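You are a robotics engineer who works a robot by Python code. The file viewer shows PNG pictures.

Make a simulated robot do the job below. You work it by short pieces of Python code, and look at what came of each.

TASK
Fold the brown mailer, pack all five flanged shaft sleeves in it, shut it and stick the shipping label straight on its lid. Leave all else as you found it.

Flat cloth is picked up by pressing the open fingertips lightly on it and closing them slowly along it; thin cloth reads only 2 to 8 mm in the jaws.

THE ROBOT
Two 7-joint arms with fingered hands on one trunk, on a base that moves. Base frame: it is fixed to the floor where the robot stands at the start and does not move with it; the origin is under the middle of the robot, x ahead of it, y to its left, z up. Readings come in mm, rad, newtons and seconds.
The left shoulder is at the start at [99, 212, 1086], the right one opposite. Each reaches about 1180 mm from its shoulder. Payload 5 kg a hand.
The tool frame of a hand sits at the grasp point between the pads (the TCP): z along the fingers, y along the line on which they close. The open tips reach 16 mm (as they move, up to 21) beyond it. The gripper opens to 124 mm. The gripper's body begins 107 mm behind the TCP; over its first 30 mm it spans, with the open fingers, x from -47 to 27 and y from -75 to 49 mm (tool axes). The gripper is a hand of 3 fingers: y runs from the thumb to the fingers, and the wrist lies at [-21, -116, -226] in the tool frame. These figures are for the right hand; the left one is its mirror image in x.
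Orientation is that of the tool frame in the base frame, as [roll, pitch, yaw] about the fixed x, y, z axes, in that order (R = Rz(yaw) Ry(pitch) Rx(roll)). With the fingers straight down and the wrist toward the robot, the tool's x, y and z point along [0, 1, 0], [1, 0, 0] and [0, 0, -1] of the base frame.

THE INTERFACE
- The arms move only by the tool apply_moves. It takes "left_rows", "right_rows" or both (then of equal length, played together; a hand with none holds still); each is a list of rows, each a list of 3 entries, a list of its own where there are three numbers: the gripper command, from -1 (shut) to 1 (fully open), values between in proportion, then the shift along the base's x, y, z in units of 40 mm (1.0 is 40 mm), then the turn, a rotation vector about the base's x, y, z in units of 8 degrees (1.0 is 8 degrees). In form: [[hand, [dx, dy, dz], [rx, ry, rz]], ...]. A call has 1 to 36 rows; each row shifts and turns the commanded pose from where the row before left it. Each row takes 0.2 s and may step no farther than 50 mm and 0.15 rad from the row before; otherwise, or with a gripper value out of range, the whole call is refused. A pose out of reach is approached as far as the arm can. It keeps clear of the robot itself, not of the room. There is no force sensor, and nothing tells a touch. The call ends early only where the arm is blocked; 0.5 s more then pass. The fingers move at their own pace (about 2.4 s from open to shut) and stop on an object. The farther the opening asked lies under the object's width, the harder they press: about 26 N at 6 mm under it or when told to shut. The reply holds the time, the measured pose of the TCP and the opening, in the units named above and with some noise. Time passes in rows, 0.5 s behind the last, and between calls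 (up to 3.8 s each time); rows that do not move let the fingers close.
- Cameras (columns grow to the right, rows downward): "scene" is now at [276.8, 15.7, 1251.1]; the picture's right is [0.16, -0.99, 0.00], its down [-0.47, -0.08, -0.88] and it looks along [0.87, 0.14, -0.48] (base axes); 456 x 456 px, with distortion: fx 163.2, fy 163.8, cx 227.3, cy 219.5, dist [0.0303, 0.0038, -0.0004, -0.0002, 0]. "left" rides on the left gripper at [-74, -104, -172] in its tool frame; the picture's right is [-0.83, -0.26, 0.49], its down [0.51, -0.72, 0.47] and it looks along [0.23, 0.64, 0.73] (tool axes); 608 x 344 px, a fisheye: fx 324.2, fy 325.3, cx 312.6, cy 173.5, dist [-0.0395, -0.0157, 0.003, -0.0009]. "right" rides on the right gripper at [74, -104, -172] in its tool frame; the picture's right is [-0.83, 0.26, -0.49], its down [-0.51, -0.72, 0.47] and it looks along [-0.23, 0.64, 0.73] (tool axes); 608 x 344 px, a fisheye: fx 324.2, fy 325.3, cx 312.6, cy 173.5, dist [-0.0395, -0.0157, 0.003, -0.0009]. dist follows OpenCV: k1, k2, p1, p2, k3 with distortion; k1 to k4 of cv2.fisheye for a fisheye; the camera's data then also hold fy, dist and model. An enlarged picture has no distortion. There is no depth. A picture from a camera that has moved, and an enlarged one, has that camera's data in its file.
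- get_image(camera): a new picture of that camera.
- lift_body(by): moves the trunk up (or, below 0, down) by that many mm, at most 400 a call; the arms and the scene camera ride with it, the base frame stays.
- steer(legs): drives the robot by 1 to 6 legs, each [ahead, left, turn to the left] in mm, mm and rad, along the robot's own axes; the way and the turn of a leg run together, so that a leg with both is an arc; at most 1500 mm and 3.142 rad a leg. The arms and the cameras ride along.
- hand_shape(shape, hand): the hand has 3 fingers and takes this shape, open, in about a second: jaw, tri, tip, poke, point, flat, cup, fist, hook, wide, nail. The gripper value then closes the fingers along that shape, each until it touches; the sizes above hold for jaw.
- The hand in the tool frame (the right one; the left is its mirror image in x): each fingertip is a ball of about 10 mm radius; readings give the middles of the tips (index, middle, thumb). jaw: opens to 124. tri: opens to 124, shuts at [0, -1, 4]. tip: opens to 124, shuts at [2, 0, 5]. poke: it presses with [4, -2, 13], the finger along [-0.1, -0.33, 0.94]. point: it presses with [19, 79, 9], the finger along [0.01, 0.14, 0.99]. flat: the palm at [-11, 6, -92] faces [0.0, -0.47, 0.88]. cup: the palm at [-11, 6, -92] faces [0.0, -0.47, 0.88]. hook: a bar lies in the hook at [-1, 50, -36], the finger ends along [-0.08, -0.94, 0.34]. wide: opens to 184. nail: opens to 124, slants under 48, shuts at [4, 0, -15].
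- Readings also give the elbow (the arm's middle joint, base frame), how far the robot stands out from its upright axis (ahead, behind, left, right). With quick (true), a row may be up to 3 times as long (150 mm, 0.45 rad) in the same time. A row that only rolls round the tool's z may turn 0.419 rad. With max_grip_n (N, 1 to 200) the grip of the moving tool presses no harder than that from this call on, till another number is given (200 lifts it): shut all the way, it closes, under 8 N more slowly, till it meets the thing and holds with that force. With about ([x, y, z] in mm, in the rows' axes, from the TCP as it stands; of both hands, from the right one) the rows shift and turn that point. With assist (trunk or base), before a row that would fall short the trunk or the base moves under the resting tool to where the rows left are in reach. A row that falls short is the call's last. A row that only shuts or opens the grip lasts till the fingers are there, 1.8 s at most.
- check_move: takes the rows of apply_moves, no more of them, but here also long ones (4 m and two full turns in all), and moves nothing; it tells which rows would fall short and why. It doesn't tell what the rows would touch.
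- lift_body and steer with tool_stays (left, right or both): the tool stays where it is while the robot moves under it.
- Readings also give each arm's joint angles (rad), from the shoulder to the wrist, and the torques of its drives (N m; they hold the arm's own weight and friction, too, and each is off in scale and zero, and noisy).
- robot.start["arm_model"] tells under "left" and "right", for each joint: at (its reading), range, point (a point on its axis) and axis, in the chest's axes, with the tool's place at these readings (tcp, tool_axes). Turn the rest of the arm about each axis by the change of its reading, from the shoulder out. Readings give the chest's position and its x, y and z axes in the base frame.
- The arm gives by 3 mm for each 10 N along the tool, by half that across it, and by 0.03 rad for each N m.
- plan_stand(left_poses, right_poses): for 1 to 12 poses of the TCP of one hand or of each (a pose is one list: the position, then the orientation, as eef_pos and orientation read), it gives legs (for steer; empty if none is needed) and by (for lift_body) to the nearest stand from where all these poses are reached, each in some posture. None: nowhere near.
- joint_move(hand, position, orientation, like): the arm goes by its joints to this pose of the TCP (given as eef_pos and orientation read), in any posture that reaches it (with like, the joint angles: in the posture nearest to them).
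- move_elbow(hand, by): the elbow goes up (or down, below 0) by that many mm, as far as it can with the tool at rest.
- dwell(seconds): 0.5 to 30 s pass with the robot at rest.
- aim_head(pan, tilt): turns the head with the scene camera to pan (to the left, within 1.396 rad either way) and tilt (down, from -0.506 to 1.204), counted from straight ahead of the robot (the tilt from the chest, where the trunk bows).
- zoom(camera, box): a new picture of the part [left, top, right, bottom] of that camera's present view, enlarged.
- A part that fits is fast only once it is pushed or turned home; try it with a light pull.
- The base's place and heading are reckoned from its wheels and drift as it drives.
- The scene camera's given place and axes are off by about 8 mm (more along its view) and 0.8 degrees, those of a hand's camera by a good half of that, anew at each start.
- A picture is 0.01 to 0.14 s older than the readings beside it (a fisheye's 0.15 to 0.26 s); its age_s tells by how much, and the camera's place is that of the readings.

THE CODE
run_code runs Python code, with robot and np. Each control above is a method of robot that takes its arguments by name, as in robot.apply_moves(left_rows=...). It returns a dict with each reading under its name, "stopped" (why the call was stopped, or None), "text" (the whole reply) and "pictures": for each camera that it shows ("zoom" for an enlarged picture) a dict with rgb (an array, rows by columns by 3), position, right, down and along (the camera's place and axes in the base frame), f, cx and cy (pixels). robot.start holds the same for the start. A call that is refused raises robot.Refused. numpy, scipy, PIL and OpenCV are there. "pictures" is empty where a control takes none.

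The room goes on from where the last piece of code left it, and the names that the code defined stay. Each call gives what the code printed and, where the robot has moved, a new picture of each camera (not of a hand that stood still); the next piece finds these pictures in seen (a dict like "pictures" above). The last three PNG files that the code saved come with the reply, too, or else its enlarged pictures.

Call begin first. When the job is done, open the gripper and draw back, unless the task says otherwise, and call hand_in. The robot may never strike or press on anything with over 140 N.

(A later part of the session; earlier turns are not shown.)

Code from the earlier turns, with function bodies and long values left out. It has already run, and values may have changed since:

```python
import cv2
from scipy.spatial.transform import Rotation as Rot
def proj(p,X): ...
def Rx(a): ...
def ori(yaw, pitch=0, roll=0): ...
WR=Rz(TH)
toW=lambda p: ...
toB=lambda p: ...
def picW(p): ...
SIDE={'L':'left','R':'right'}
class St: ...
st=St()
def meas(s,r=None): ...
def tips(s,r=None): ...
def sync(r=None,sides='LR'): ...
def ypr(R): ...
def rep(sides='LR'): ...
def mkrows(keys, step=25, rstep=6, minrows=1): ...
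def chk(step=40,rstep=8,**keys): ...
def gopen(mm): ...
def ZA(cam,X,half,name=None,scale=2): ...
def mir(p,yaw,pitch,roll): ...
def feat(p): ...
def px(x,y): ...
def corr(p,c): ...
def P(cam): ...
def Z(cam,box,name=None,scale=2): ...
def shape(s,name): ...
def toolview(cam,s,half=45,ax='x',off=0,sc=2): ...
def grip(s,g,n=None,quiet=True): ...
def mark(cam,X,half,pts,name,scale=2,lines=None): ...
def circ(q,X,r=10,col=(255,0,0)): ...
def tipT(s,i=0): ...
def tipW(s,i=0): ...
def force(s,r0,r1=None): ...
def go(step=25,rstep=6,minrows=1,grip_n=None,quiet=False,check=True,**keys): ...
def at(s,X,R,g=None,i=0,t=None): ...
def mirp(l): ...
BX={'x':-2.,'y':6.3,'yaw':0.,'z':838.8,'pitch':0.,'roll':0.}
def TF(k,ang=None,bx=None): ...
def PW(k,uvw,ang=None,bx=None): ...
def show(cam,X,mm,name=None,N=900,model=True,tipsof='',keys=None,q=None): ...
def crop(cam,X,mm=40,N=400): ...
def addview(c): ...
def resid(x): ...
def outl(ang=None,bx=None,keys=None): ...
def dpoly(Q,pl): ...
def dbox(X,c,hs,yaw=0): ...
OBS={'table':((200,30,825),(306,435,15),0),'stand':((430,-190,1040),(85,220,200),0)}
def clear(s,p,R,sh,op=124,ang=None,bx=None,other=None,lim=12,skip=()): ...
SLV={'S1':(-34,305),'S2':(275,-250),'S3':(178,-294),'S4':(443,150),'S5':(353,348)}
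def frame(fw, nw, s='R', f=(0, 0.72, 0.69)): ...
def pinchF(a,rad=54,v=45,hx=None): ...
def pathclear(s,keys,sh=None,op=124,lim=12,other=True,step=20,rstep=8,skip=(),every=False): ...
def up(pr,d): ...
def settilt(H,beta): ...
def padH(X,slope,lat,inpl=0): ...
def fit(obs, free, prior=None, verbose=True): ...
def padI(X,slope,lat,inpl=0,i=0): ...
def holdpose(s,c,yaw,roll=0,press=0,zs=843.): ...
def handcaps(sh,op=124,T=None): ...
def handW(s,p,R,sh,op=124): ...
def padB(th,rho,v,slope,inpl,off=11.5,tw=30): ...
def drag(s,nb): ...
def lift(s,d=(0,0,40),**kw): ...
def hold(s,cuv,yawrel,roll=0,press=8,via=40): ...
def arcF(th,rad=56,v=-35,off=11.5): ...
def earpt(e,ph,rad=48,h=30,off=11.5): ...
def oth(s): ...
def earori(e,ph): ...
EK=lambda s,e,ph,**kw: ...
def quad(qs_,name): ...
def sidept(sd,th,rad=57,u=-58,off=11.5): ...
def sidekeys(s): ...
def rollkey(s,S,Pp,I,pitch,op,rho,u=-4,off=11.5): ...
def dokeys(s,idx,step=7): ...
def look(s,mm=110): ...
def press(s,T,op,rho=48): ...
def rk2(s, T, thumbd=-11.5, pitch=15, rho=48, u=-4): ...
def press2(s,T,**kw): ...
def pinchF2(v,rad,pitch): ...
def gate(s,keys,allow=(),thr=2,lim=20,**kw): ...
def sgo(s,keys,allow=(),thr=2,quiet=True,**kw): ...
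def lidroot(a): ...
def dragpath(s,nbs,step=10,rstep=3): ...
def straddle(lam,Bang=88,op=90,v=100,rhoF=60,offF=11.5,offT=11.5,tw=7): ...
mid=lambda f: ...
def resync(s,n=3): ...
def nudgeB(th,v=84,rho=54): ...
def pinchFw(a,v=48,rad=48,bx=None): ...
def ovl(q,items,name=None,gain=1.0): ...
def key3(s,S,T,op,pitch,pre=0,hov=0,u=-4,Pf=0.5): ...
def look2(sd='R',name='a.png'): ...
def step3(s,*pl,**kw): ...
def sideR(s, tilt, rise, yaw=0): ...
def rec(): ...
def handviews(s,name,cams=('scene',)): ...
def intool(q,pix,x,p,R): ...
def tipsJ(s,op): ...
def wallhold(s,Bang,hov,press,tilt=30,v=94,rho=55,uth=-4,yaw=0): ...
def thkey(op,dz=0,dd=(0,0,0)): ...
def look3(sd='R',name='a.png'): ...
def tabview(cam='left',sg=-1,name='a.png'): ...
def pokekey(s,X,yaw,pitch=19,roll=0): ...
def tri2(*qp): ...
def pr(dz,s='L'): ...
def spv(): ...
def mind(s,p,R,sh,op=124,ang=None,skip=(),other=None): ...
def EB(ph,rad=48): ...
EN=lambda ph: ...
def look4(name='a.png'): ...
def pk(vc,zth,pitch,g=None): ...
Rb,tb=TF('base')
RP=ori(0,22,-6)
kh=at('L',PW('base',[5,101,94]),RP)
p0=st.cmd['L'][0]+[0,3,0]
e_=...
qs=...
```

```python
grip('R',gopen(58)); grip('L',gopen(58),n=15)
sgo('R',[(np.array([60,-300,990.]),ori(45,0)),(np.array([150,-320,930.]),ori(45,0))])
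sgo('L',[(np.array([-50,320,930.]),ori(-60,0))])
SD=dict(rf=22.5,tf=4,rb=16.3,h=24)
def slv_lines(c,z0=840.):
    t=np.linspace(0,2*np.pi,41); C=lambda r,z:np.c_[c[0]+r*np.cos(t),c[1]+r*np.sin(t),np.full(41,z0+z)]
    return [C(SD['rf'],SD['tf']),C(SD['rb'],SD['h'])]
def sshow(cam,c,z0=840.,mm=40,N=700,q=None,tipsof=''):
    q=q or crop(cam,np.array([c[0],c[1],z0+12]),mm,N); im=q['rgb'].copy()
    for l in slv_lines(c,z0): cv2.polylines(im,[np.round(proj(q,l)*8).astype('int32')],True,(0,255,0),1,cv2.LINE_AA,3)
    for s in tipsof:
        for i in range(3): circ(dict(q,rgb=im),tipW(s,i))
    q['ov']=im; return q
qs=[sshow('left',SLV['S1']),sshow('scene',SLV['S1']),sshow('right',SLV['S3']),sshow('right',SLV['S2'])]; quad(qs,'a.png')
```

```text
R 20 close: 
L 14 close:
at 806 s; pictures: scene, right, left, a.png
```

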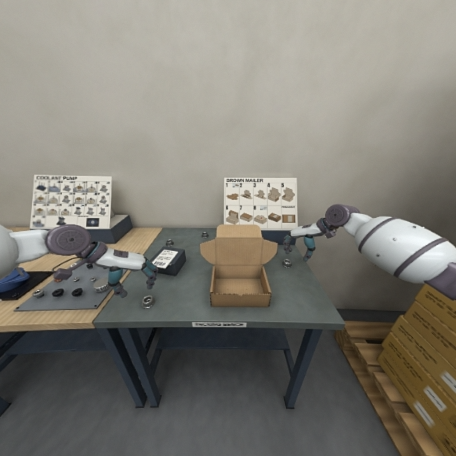

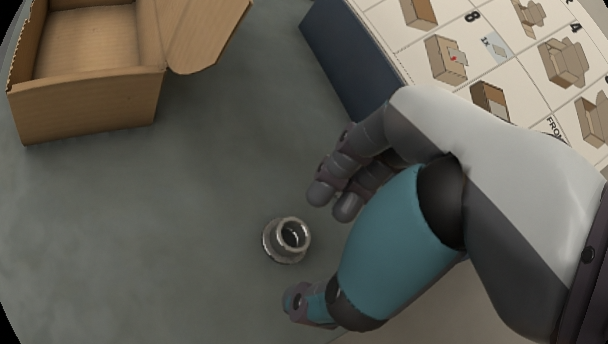

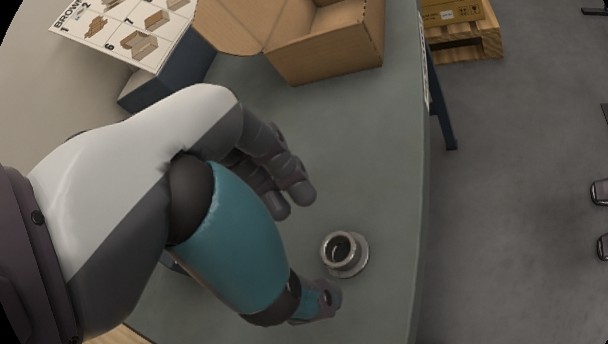

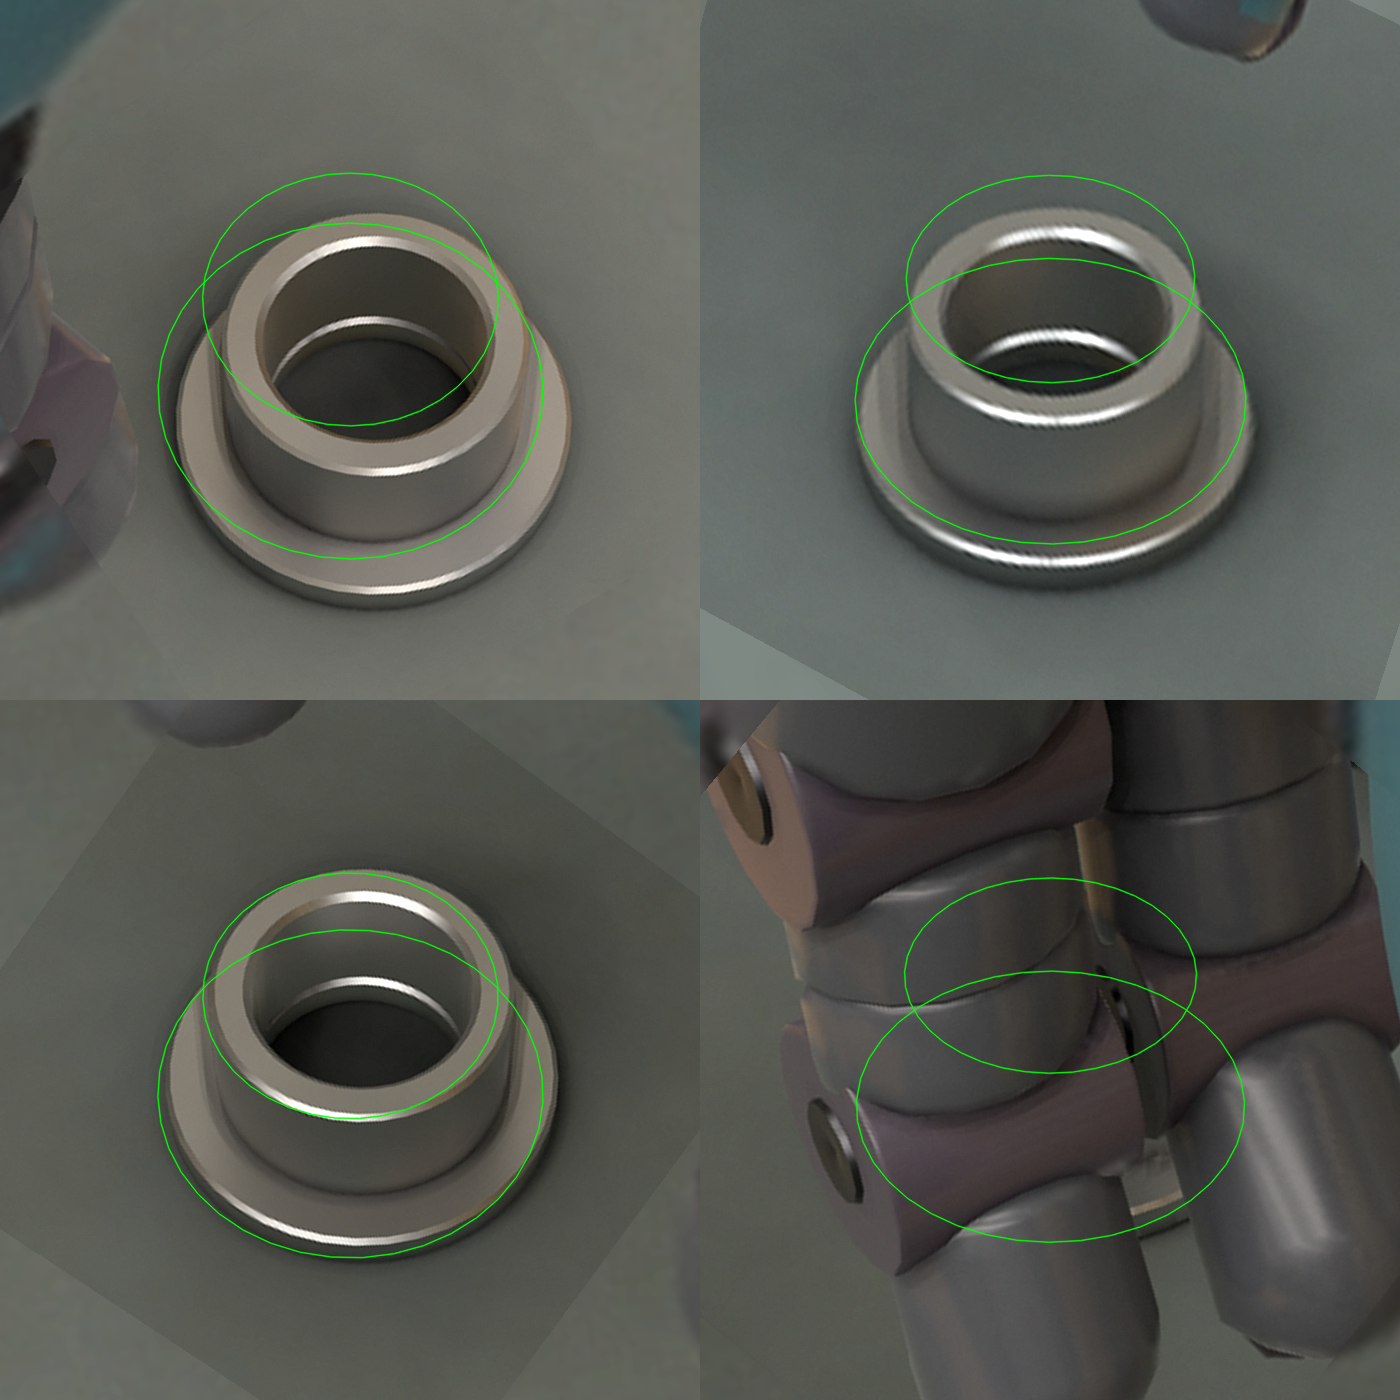

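```python
SD.update(rf=22.7,rb=16.4,h=21.5)
def onzq(q,pix,z):
    d=q['along']+(pix[0]-q['cx'])/q['f']*q['right']+(pix[1]-q['cy'])/q['f']*q['down']; return q['position']+d*(z-q['position'][2])/d[2]
print(tri2((qs[0],(376,344)),(qs[1],(356,316))),onzq(qs[0],(376,344),861.5),onzq(qs[1],(356,316),861.5),onzq(qs[2],(363,295),861.5))
def setS(n,c,z0=840.): SLV[n]=(float(c[0]),float(c[1])); OBS[n]=((float(c[0]),float(c[1]),z0+10.7),(15,15,10.7),0)
setS('S1',onzq(qs[0],(376,344),861.5)); setS('S3',onzq(qs[2],(363,295),861.5))
def skey(s,c,z0,yaw,pitch=0,g=None,roll=0):
    R=ori(yaw,pitch,roll); return (np.array([c[0],c[1],z0+16.])-R@[3. if s=='L' else -3.,1.,4.],R,g)
for s,yw in (('R',90),('L',-90)):
  sg=1 if s=='L' else -1
  for (u,v) in [(26,36),(26,42),(-26,42),(-30,46)]:
    for pi in (0,-4):
        k=skey(s,PW('base',[u,sg*v]),843.2,yw,pi); print(s,u,v,pi,clear(s,k[0],k[1],'jaw',42,lim=10,skip=('base','table')))
```

```text
(array([-36.8, 303.4, 859.4]), [1.5, 1.5]) [-39.5 304.6 861.5] [-36.6 302.3 861.5] [ 179.5 -295.1  861.5]
R 26 36 0 IR/th0:2 PR/th0:2 SR/th0:8 eBR/th0:9
R 26 36 -4 IR/th0:7 PR/th0:7
R 26 42 0 IR/th0:-4 PR/th0:-4 SR/th0:3 eBR/th0:4
R 26 42 -4 IR/th0:2 PR/th0:2 SR/th0:8 eBR/th0:9
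R -26 42 0 IR/th0:-4 PR/th0:-4 eFR/th0:1 SR/th0:3
R -26 42 -4 IR/th0:2 PR/th0:2 eFR/th0:7 SR/th0:8
R -30 46 0 IR/th0:-7 PR/th0:-7 eFR/th0:-2 SR/th0:-1
R -30 46 -4 IR/th0:-2 PR/th0:-2 eFR/th0:3 SR/th0:4
L 26 36 0 IL/th0:2 PL/th0:2 eBL/th0:8 SL/th0:8
L 26 36 -4 IL/th0:7 PL/th0:7
L 26 42 0 IL/th0:-4 PL/th0:-4 SL/th0:3 eBL/th0:3
L 26 42 -4 IL/th0:2 PL/th0:2 SL/th0:8 eBL/th0:8
L -26 42 0 IL/th0:-4 PL/th0:-4 eFL/th0:2 SL/th0:3
L -26 42 -4 IL/th0:2 PL/th0:2 eFL/th0:8 SL/th0:8
L -30 46 0 IL/th0:-7 PL/th0:-7 eFL/th0:-1 SL/th0:-1
L -30 46 -4 IL/th0:-2 PL/th0:-2 eFL/th0:4 SL/th0:4
at 806 s; pictures: none, as the robot has not moved
```

```python
setS('S1',(-38.3,303.7))
kR=skey('R',SLV['S3'],840,50,-2); kL=skey('L',SLV['S1'],840,-65,-2)
sgo('R',[up(kR,[0,0,35]),kR],step=12,allow=('table',)); sgo('L',[up(kL,[0,0,35]),kL],step=12,allow=('table',))
st.last=robot.dwell(seconds=.5); print(tips('R').round(1),tips('L').round(1))
qs=[sshow('left',SLV['S1'],mm=55,tipsof='L'),sshow('scene',SLV['S1'],mm=55,tipsof='L'),sshow('right',SLV['S3'],mm=55,tipsof='R'),sshow('scene',SLV['S3'],mm=55,tipsof='R')]; quad(qs,'a.png')
```

```text
R 10 close: table/ix2:4@9 S3/mi2:9@8 S2/mi1:20@9
L 8 close: table/ix2:4@7 S1/mi2:9@6
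[[ 194.8 -258.2  852.9]
 [ 212.9 -273.9  852.9]
 [ 150.5 -324.   857.3]] [[-31.8 265.4 857.6]
 [-10.9 274.5 857.7]
 [-57.1 339.3 860.9]]
at 810 s; pictures: scene, right, left, a.png
```

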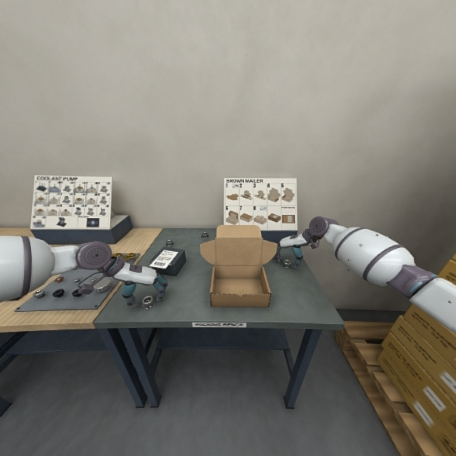

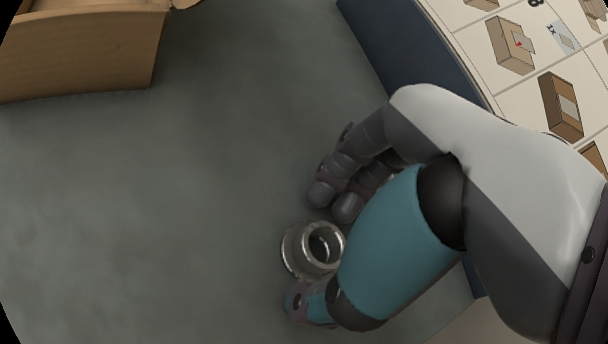

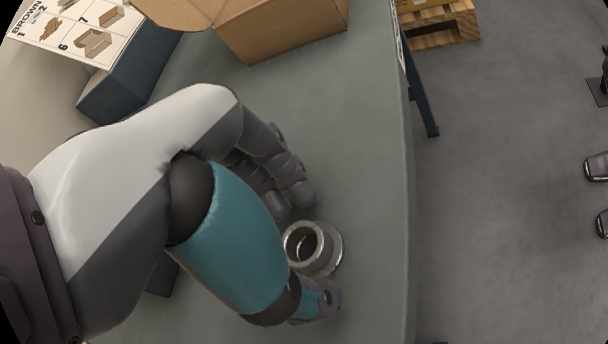

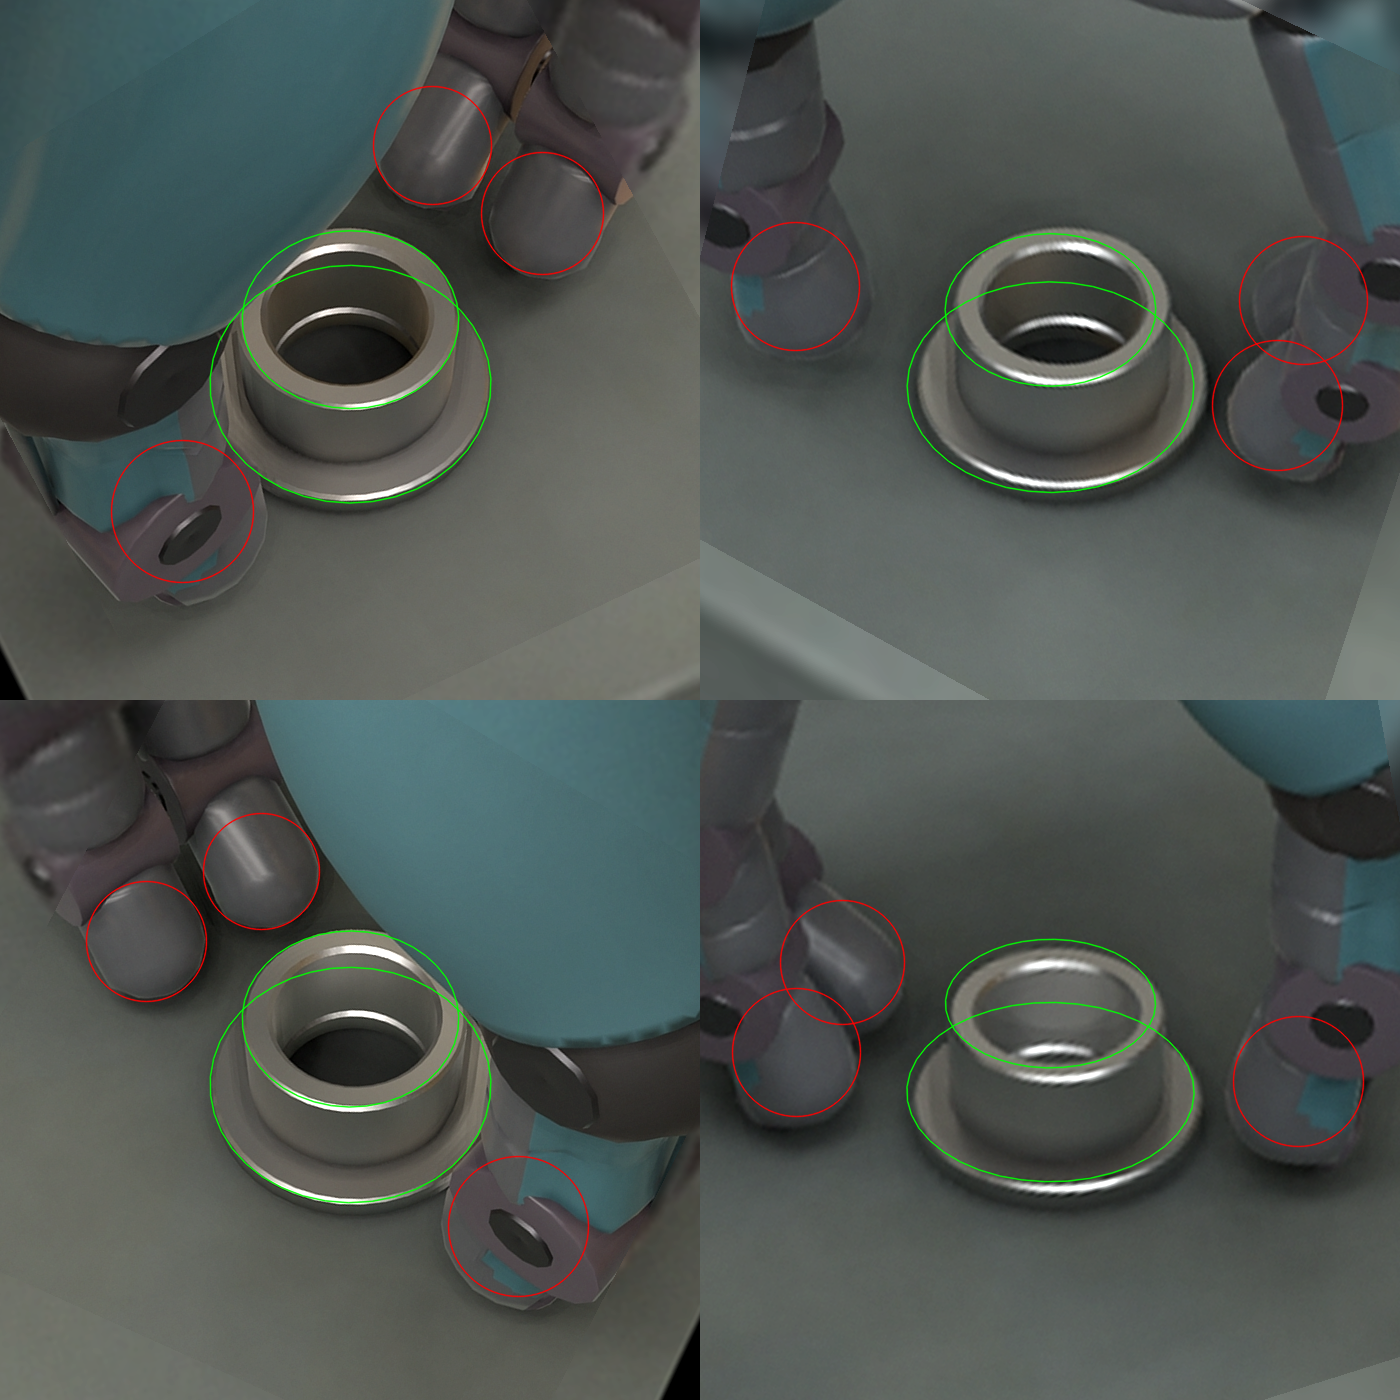

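```python
lift('R',(0,0,2.5)); lift('L',(0,0,-2.5))
grip('R',-1,n=15,quiet=False); grip('L',-1,n=15,quiet=False); st.last=robot.dwell(seconds=.5)
HELD={}
def note_held(s,c,z0):
    p,R=meas(s); HELD[s]=(R.T@(np.array([c[0],c[1],z0])-p),R.T@[0,0,1.]); print(s,'open',st.last[SIDE[s]+'_opening'],'held at',HELD[s][0].round(1))
note_held('R',SLV['S3'],840); note_held('L',SLV['S1'],840)
OBS.pop('S3'); OBS.pop('S1')
go(R=[up(st.cmd['R'],[0,0,15]),up(st.cmd['R'],[-10,0,120])],L=[up(st.cmd['L'],[0,0,15]),up(st.cmd['L'],[-10,0,120])],step=12,quiet=True)
def hshow(s,cam,mm=50):
    p,R=meas(s); X=p+R@HELD[s][0]; return sshow(cam,X[:2],X[2],mm=mm,tipsof=s)
qs=[hshow('L','left'),hshow('L','scene'),hshow('R','right'),hshow('R','scene')]; quad(qs,'a.png'); print(st.last['left_opening'],st.last['right_opening'])
```

```text
27.0 [[8.8, 19.2, 5.1], [-15.1, 21.9, 4.3], [0.4, -24.9, 2.8]] None
25.4 [[-7.7, 20.5, 4.7], [15.2, 23.7, 5.7], [-0.1, -23.4, 4.0]] None
R open 25.7 held at [-2.5  1.3 20.4]
L open 25.5 held at [ 3.7  2.5 21.5]
23.7 24.3
at 818 s; pictures: scene, right, left, a.png
```

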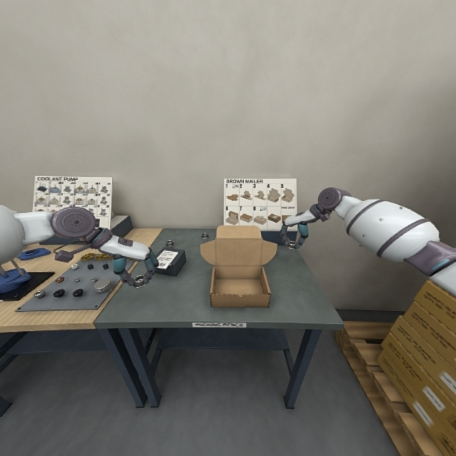

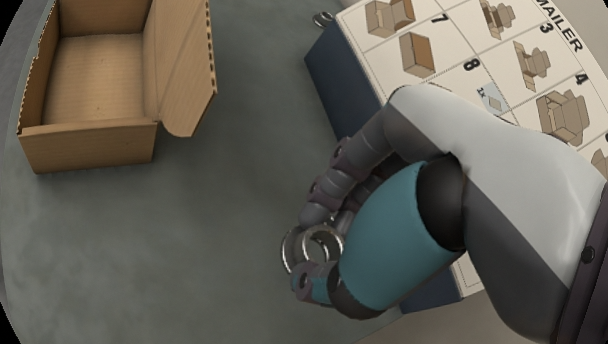

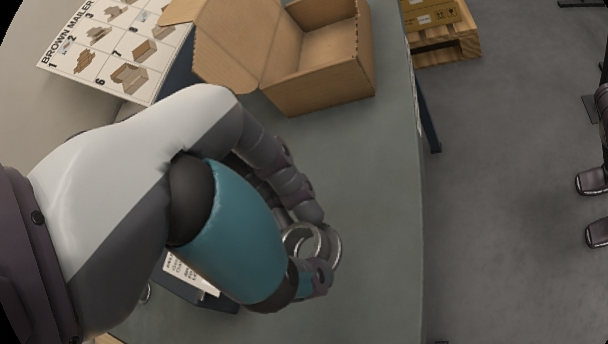

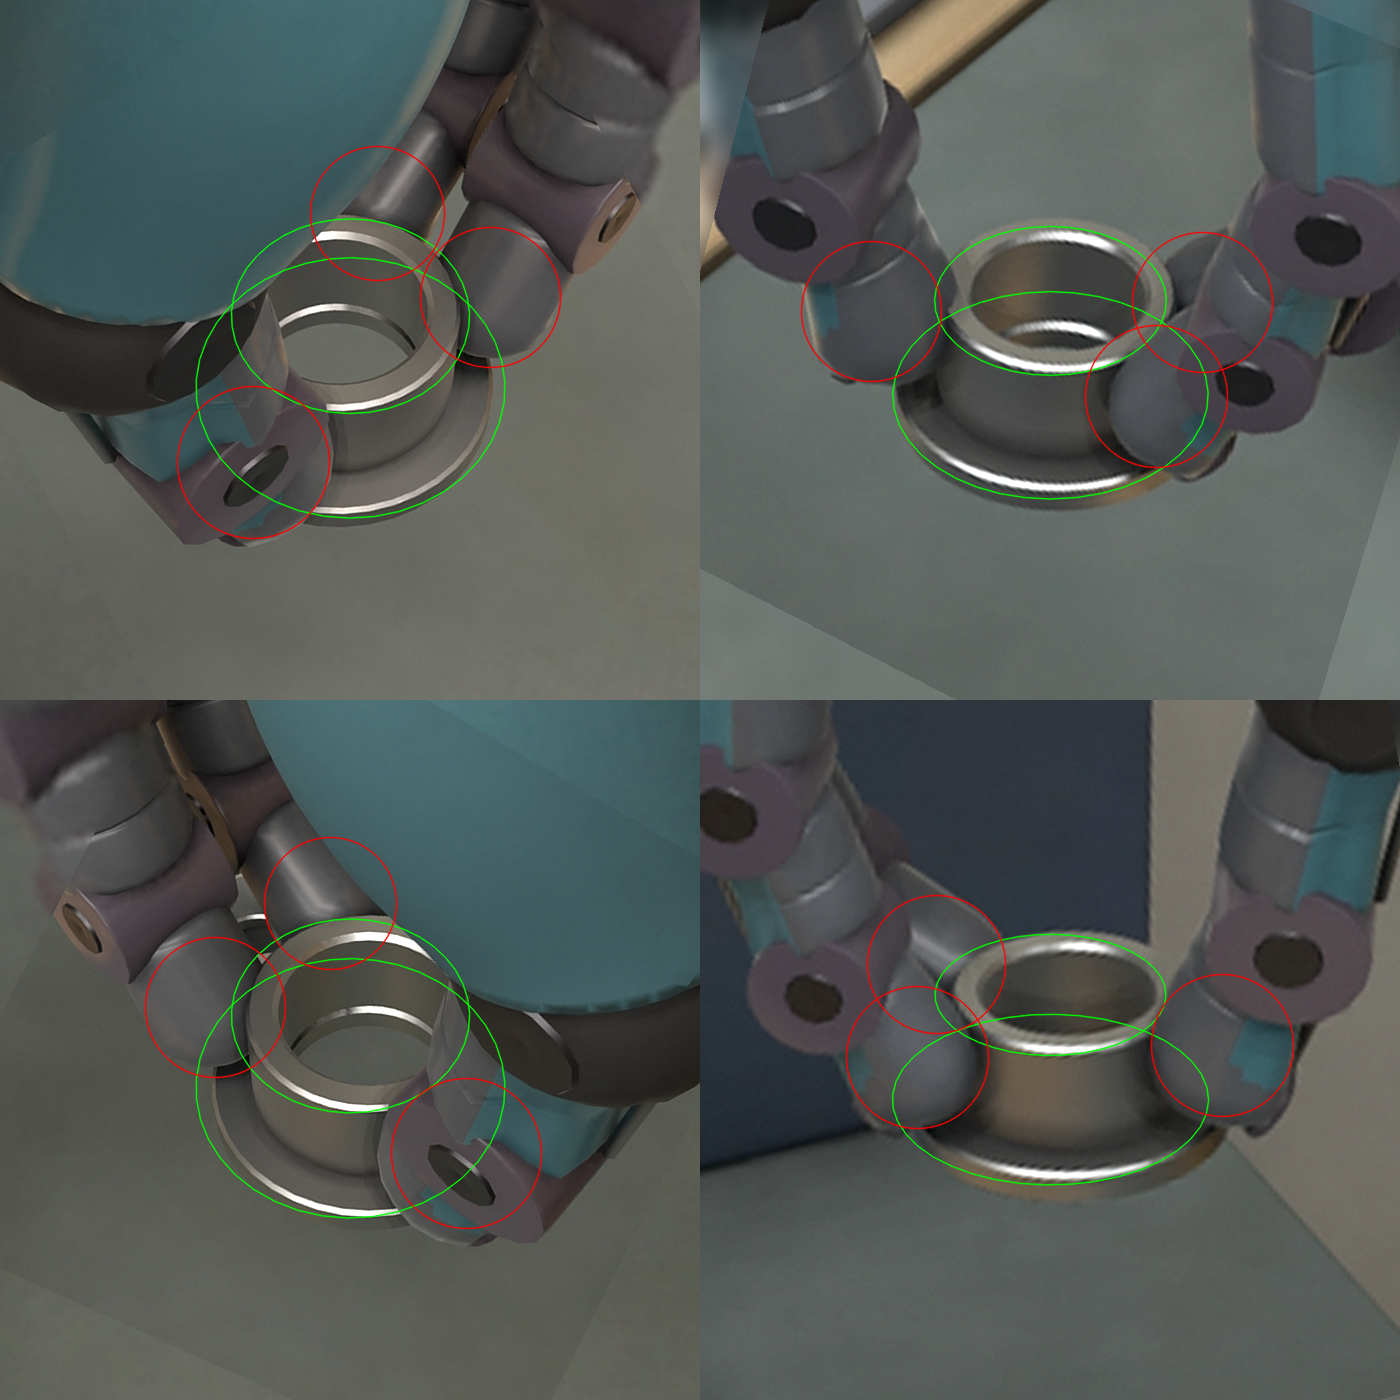

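```python
def plkey(s,uv,yaw,pitch=-2,dz=0):
    R=ori(yaw+BX['yaw'],pitch); X=PW('base',[uv[0],uv[1],1.5+dz]); return (X-R@HELD[s][0],R)
def place(s,name,uv,yaw,via,pitch=-2,op=38):
    k=plkey(s,uv,yaw,pitch); sg=1 if s=='L' else -1; st.grip[s]=-1
    K=via+[up(k,[-10,-sg*8,115]),up(k,[0,-sg*6,40]),up(k,[0,0,6])]
    g0=st.grip[s]; st.grip[s]=gopen(26); gate(s,K); st.grip[s]=g0
    go(**{s:K},step=18,quiet=True); st.last=robot.dwell(seconds=.5); e=meas(s)[0]-st.cmd[s][0]; r0=st.last
    go(**{s:[up(k,-e*[.7,.7,.8]+[0,0,-.8])]},step=3,quiet=True); print('err',e.round(1),'F',force(s,r0).round(1),'bottom z',(meas(s)[0]+meas(s)[1]@HELD[s][0]).round(1))
    grip(s,gopen(op),quiet=False); p,R=st.cmd[s]
    go(**{s:[(p+[0,0,22],R),(p+[-8,-sg*8,60],R),(p+[-15,-sg*8,115],R)]},step=12,quiet=True); setS(name,PW('base',uv),843.2)
place('R','S3',(29,-38),90,[(np.array([30,-290,985.]),ori(75,-2))])
sgo('R',[(np.array([20,-290,985.]),ori(60,-2))])
qs=[sshow('right',SLV['S3'],843.2,mm=60),sshow('scene',SLV['S3'],843.2,mm=60),show('scene',PW('base',[0,0,40]),150,N=700),sshow('right',SLV['S2'],mm=50)]; quad(qs,'a.png')
```

```text
R 48 close: IR/th0:7@47 PR/th0:7@47 base/mi2:11@47 SR/th0:13@47 eBR/th0:14@47 table/mi2:14@47 B/mi1:16@47 lid/mi0:16@47 DR/wrist:20@47
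err [-1.1  2.   0.8] F [-0.5  1.  -4.9] bottom z [ 44.5 -82.6 842.7]
39.3 [[8.9, 28.5, 4.8], [-15.2, 30.1, 5.1], [0.0, -30.7, 2.7]] None
R 22 close:
at 832 s; pictures: scene, right, a.png
```

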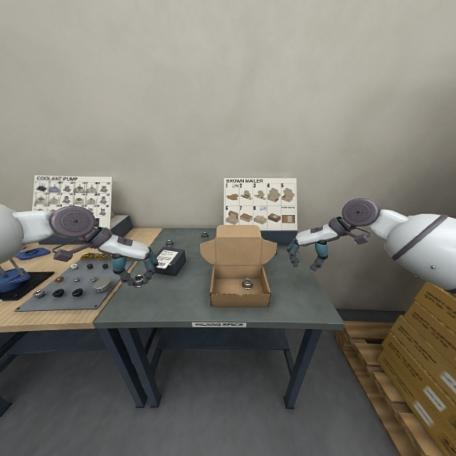

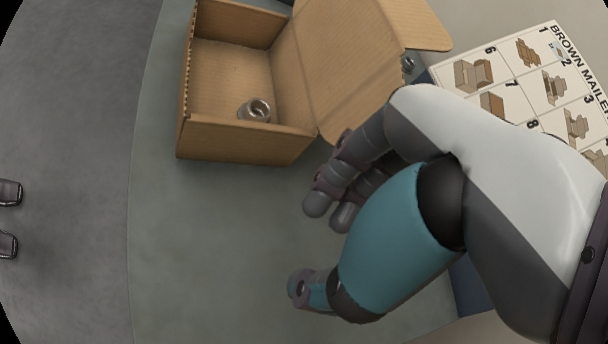

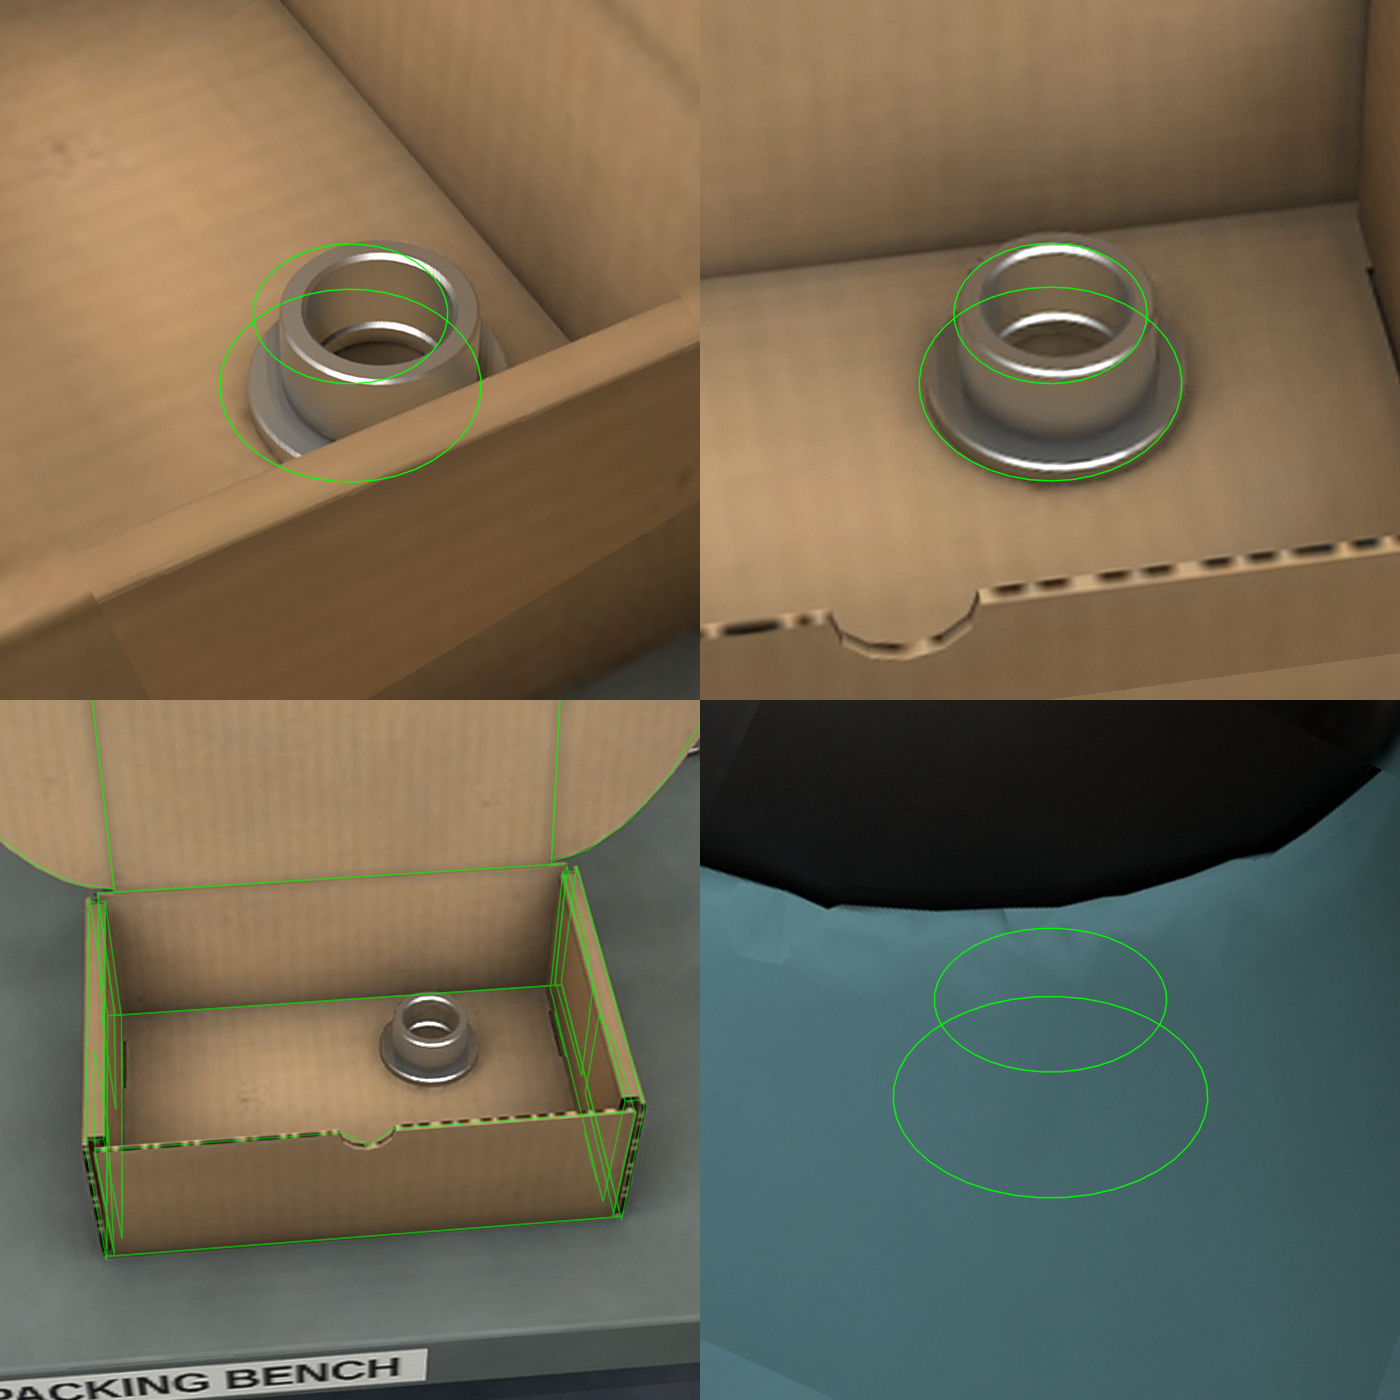

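```python
setS('S3',PW('base',(32,-39)),843.2)
place('L','S1',(29,38),-90,[(np.array([-20,170,985.]),ori(-80,-2))])
sgo('L',[(np.array([-30,200,1000.]),ori(-60,-2))])
grip('R',gopen(56))
kR=skey('R',SLV['S2'],840,70,-2)
sgo('R',[(np.array([150,-340,980.]),ori(65,-2)),up(kR,[0,-15,90]),up(kR,[0,0,45])],step=18)
qs=[sshow('left',SLV['S1'],843.2,mm=60),sshow('scene',SLV['S1'],843.2,mm=60),sshow('scene',SLV['S2'],mm=50),sshow('right',SLV['S2'],mm=50)]; quad(qs,'a.png')
```

```text
L 46 close: IL/th0:7@45 PL/th0:7@45 base/ix2:12@45 SL/th0:13@45 eBL/th0:14@45 table/ix2:15@45 B/mi1:17@44 lid/mi0:17@45 S3/mi1:18@45
err [-1.3  0.7  1. ] F [0.4 0.3 0.4] bottom z [ 44.3  -8.  844.5]
37.6 [[-9.4, 29.3, 4.5], [16.5, 29.6, 5.1], [-0.1, -29.5, 4.1]] None
L 23 close: 
R 34 close:
at 851 s; pictures: scene, right, left, a.png
```

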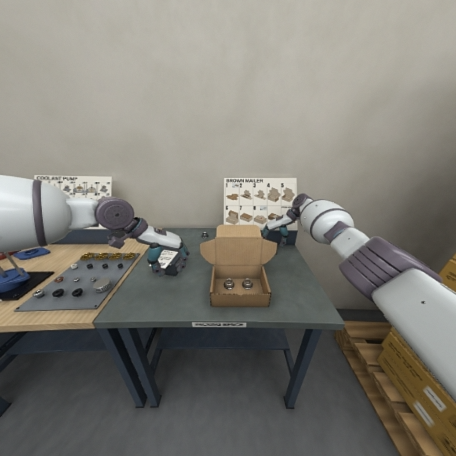

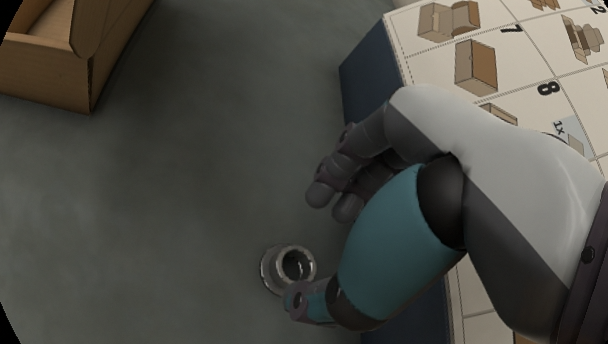

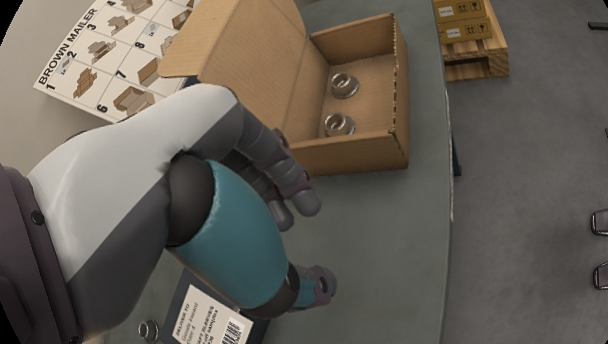

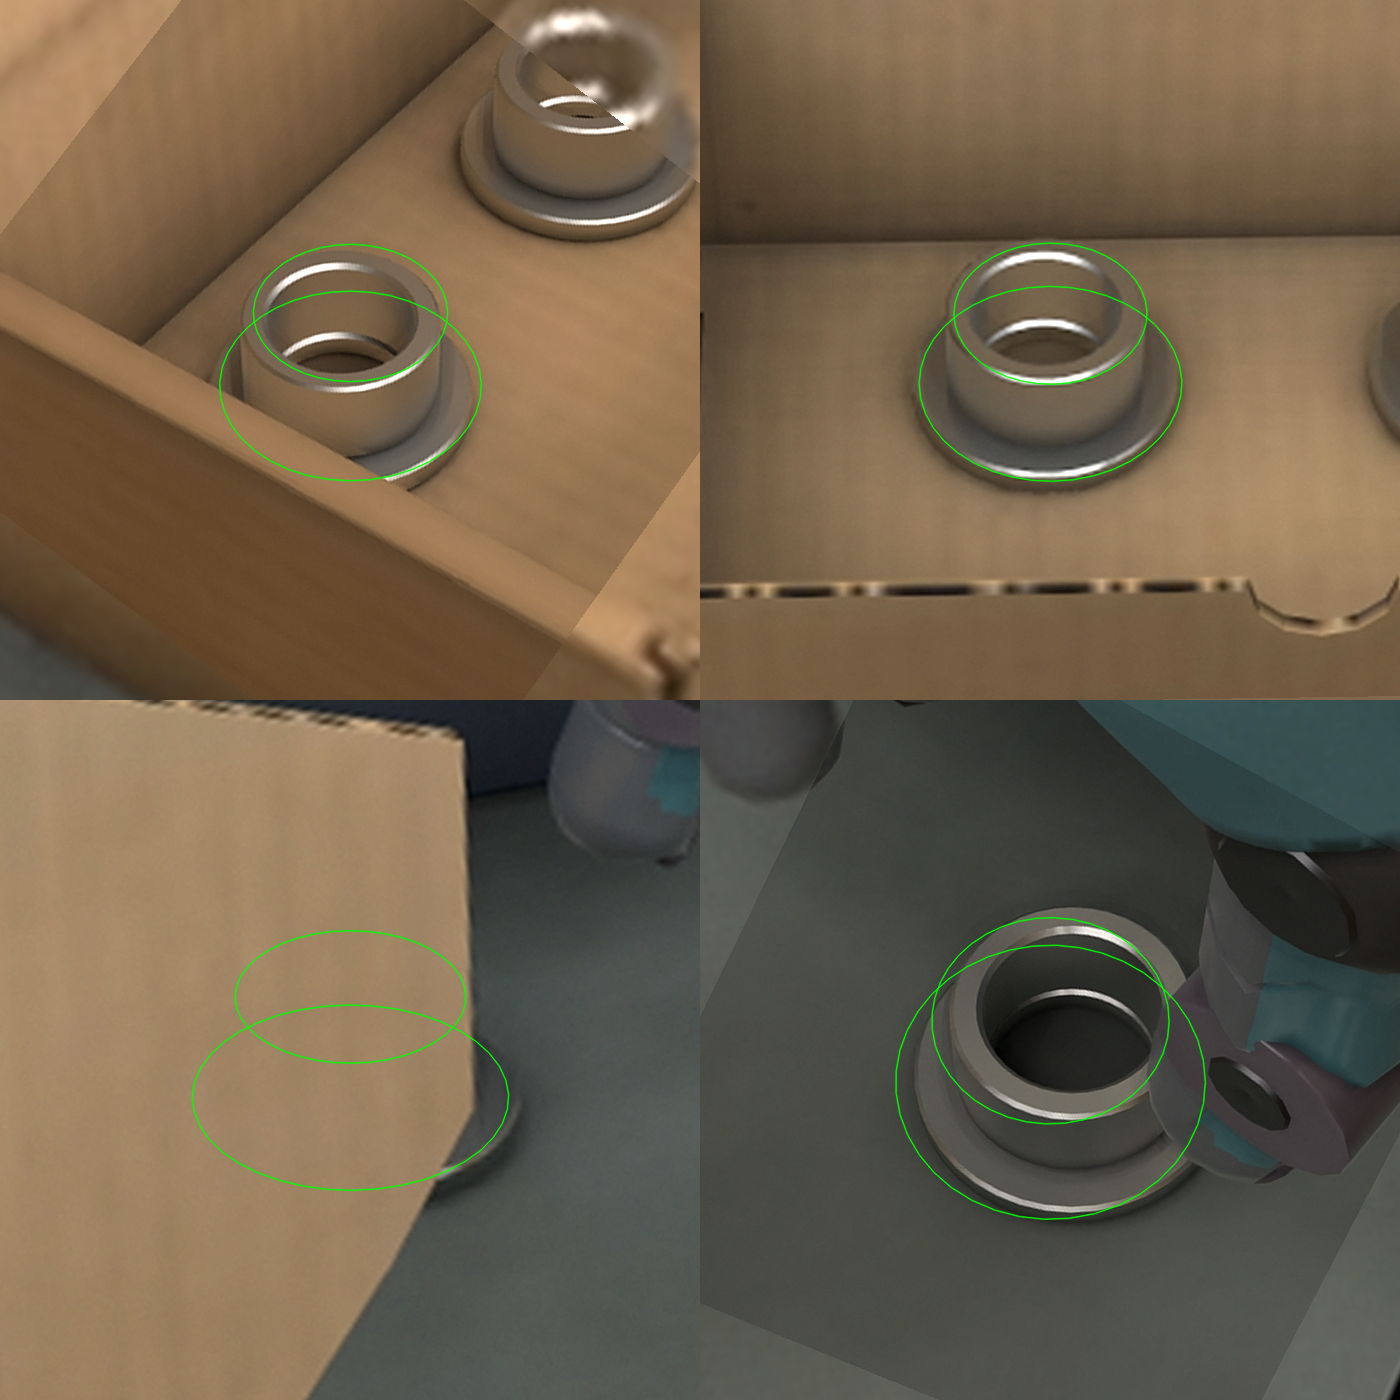

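```python
setS('S1',PW('base',(29.5,39)),843.2)
c=onzq(qs[3],(372,314),861.5); print(c); setS('S2',c)
def pick(s,name,yaw,pitch=-2,zt=840.,up_=120):
    k=skey(s,SLV[name],zt,yaw,pitch)
    sgo(s,[up(k,[0,0,30]),up(k,[0,0,4])],step=12); st.last=robot.dwell(seconds=.5); e=meas(s)[0]-st.cmd[s][0]
    go(**{s:[up(k,-e*[.7,.7,.8]+[0,0,.5])]},step=3,quiet=True); print('err',e.round(1),'tips z',tips(s)[:,2].round(1))
    grip(s,-1,n=15,quiet=False); st.last=robot.dwell(seconds=.5); note_held(s,SLV[name],zt); OBS.pop(name)
    go(**{s:[up(st.cmd[s],[0,0,15]),up(st.cmd[s],[-10,0,up_])]},step=12,quiet=True); print('opening',st.last[SIDE[s]+'_opening'])
pick('R','S2',70)
qs=[hshow('R','right'),hshow('R','scene')]; quad(qs,'a.png')
```

```text
[ 276.9 -252.4  861.5]
R 5 close: S2/mi2:8@4 table/ix2:8@4 stand/mi0:20@1
err [-0.5  1.3 -1.3] tips z [855.5 856.  859.9]
25.5 [[8.8, 19.6, 4.5], [-15.2, 23.2, 4.0], [-0.1, -24.4, 3.3]] None
R open 24.5 held at [-5.3  1.9 22. ]
opening 24.2
at 859 s; pictures: scene, right, a.png
```

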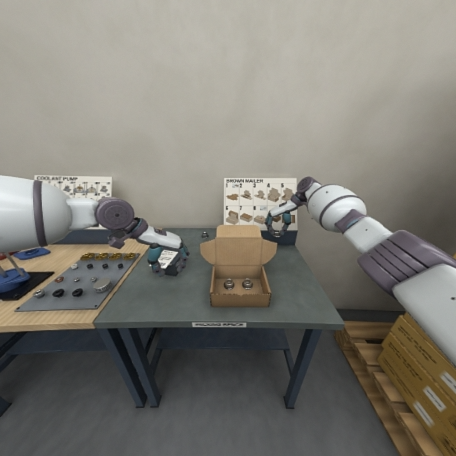

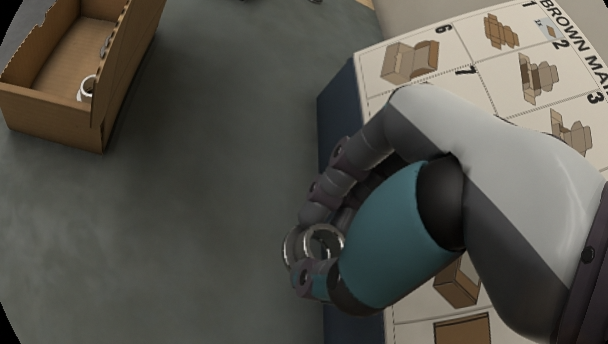

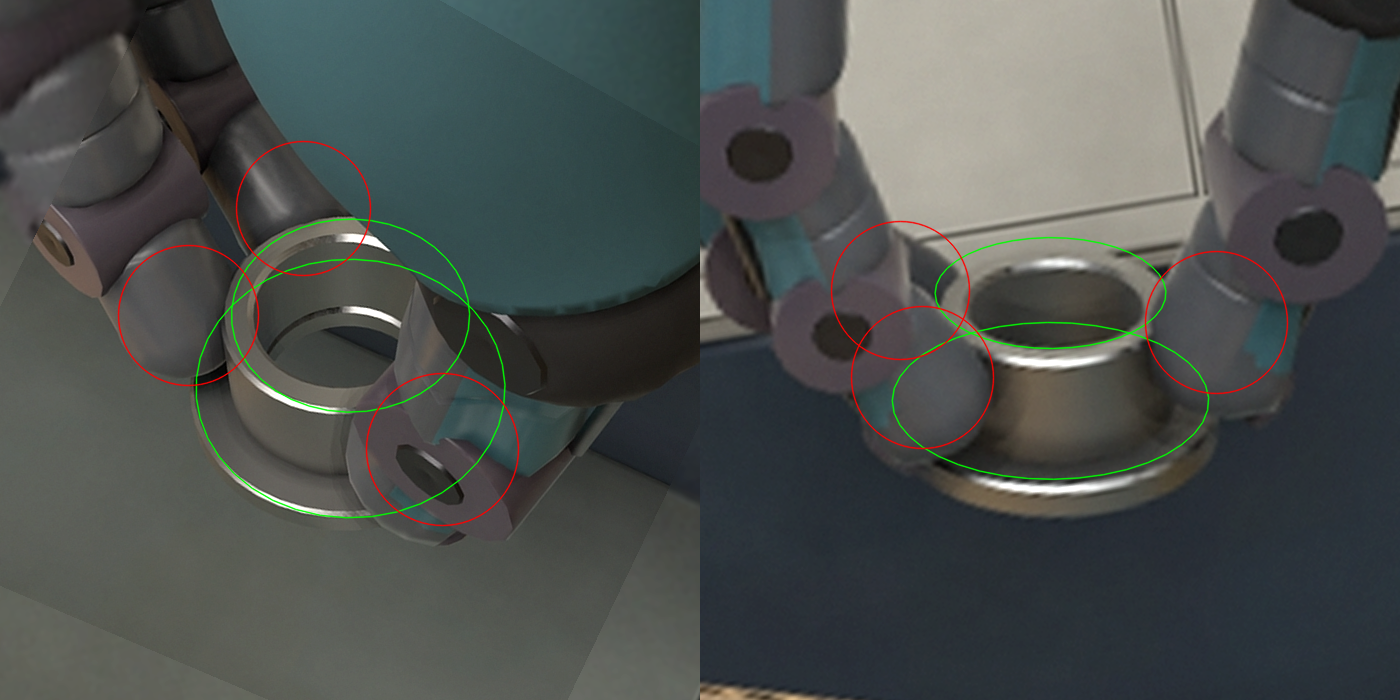

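```python
HELD['R']=(np.array([-3.7,1.9,22.]),HELD['R'][1])
place('R','S2',(-29,-38),90,[(np.array([170,-340,985.]),ori(70,-2)),(np.array([10,-300,985.]),ori(80,-2))])
sgo('R',[(np.array([0,-290,1000.]),ori(70,0))])
qs=[show('scene',PW('base',[0,0,40]),130,N=700),sshow('scene',SLV['S2'],843.2,mm=60),sshow('scene',SLV['S5'],mm=50),sshow('scene',SLV['S4'],mm=50)]; quad(qs,'a.png')
def toPose(k):
    return toB(k[0]).tolist()+Rot.from_matrix(WR@k[1]).as_euler('xyz').tolist()
for nm,yws in (('S5',(-20,-45)),('S4',(0,-20,-45))):
    for yw in yws:
        k=skey('L',SLV[nm],840,yw,-2); r=robot.plan_stand(left_poses=[toPose(k),toPose(up(k,[0,0,130]))]); print(nm,yw,clear('L',k[0],k[1],'jaw',56,lim=40),'|',r['text'][:300])
```

```text
R 65 close: IR/th0:9@64 PR/th0:9@64 base/ix2:12@64 eFR/th0:14@64 SR/th0:15@64 table/ix2:15@64 F/ix2:16@58
err [-2.8  0.5 -0.1] F [ 0.3  0.1 -1.3] bottom z [-15.6 -82.  842.7]
38.2 [[8.5, 29.2, 4.4], [-14.8, 28.9, 5.1], [0.0, -30.4, 3.0]] None
R 22 close: 
S5 -20 S5/ix2:1 table/mi2:4 | legs: [[225.0, 0.0, 0.0]]
by: 0.0
S5 -45 S5/th2:1 table/mi2:4 | legs: [[225.0, 75.0, 0.0]]
by: 0.0
S4 0 table/mi2:4 S4/ix2:7 stand/cam:23 | legs: [[300.0, 0.0, 0.0]]
by: 0.0
S4 -20 S4/ix2:1 table/mi2:4 | legs: [[300.0, 0.0, 0.0]]
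by: 0.0
S4 -45 S4/th2:1 table/mi2:4 | legs: [[300.0, 0.0, 0.0]]
by: 0.0
at 875 s; pictures: scene, right, a.png
```

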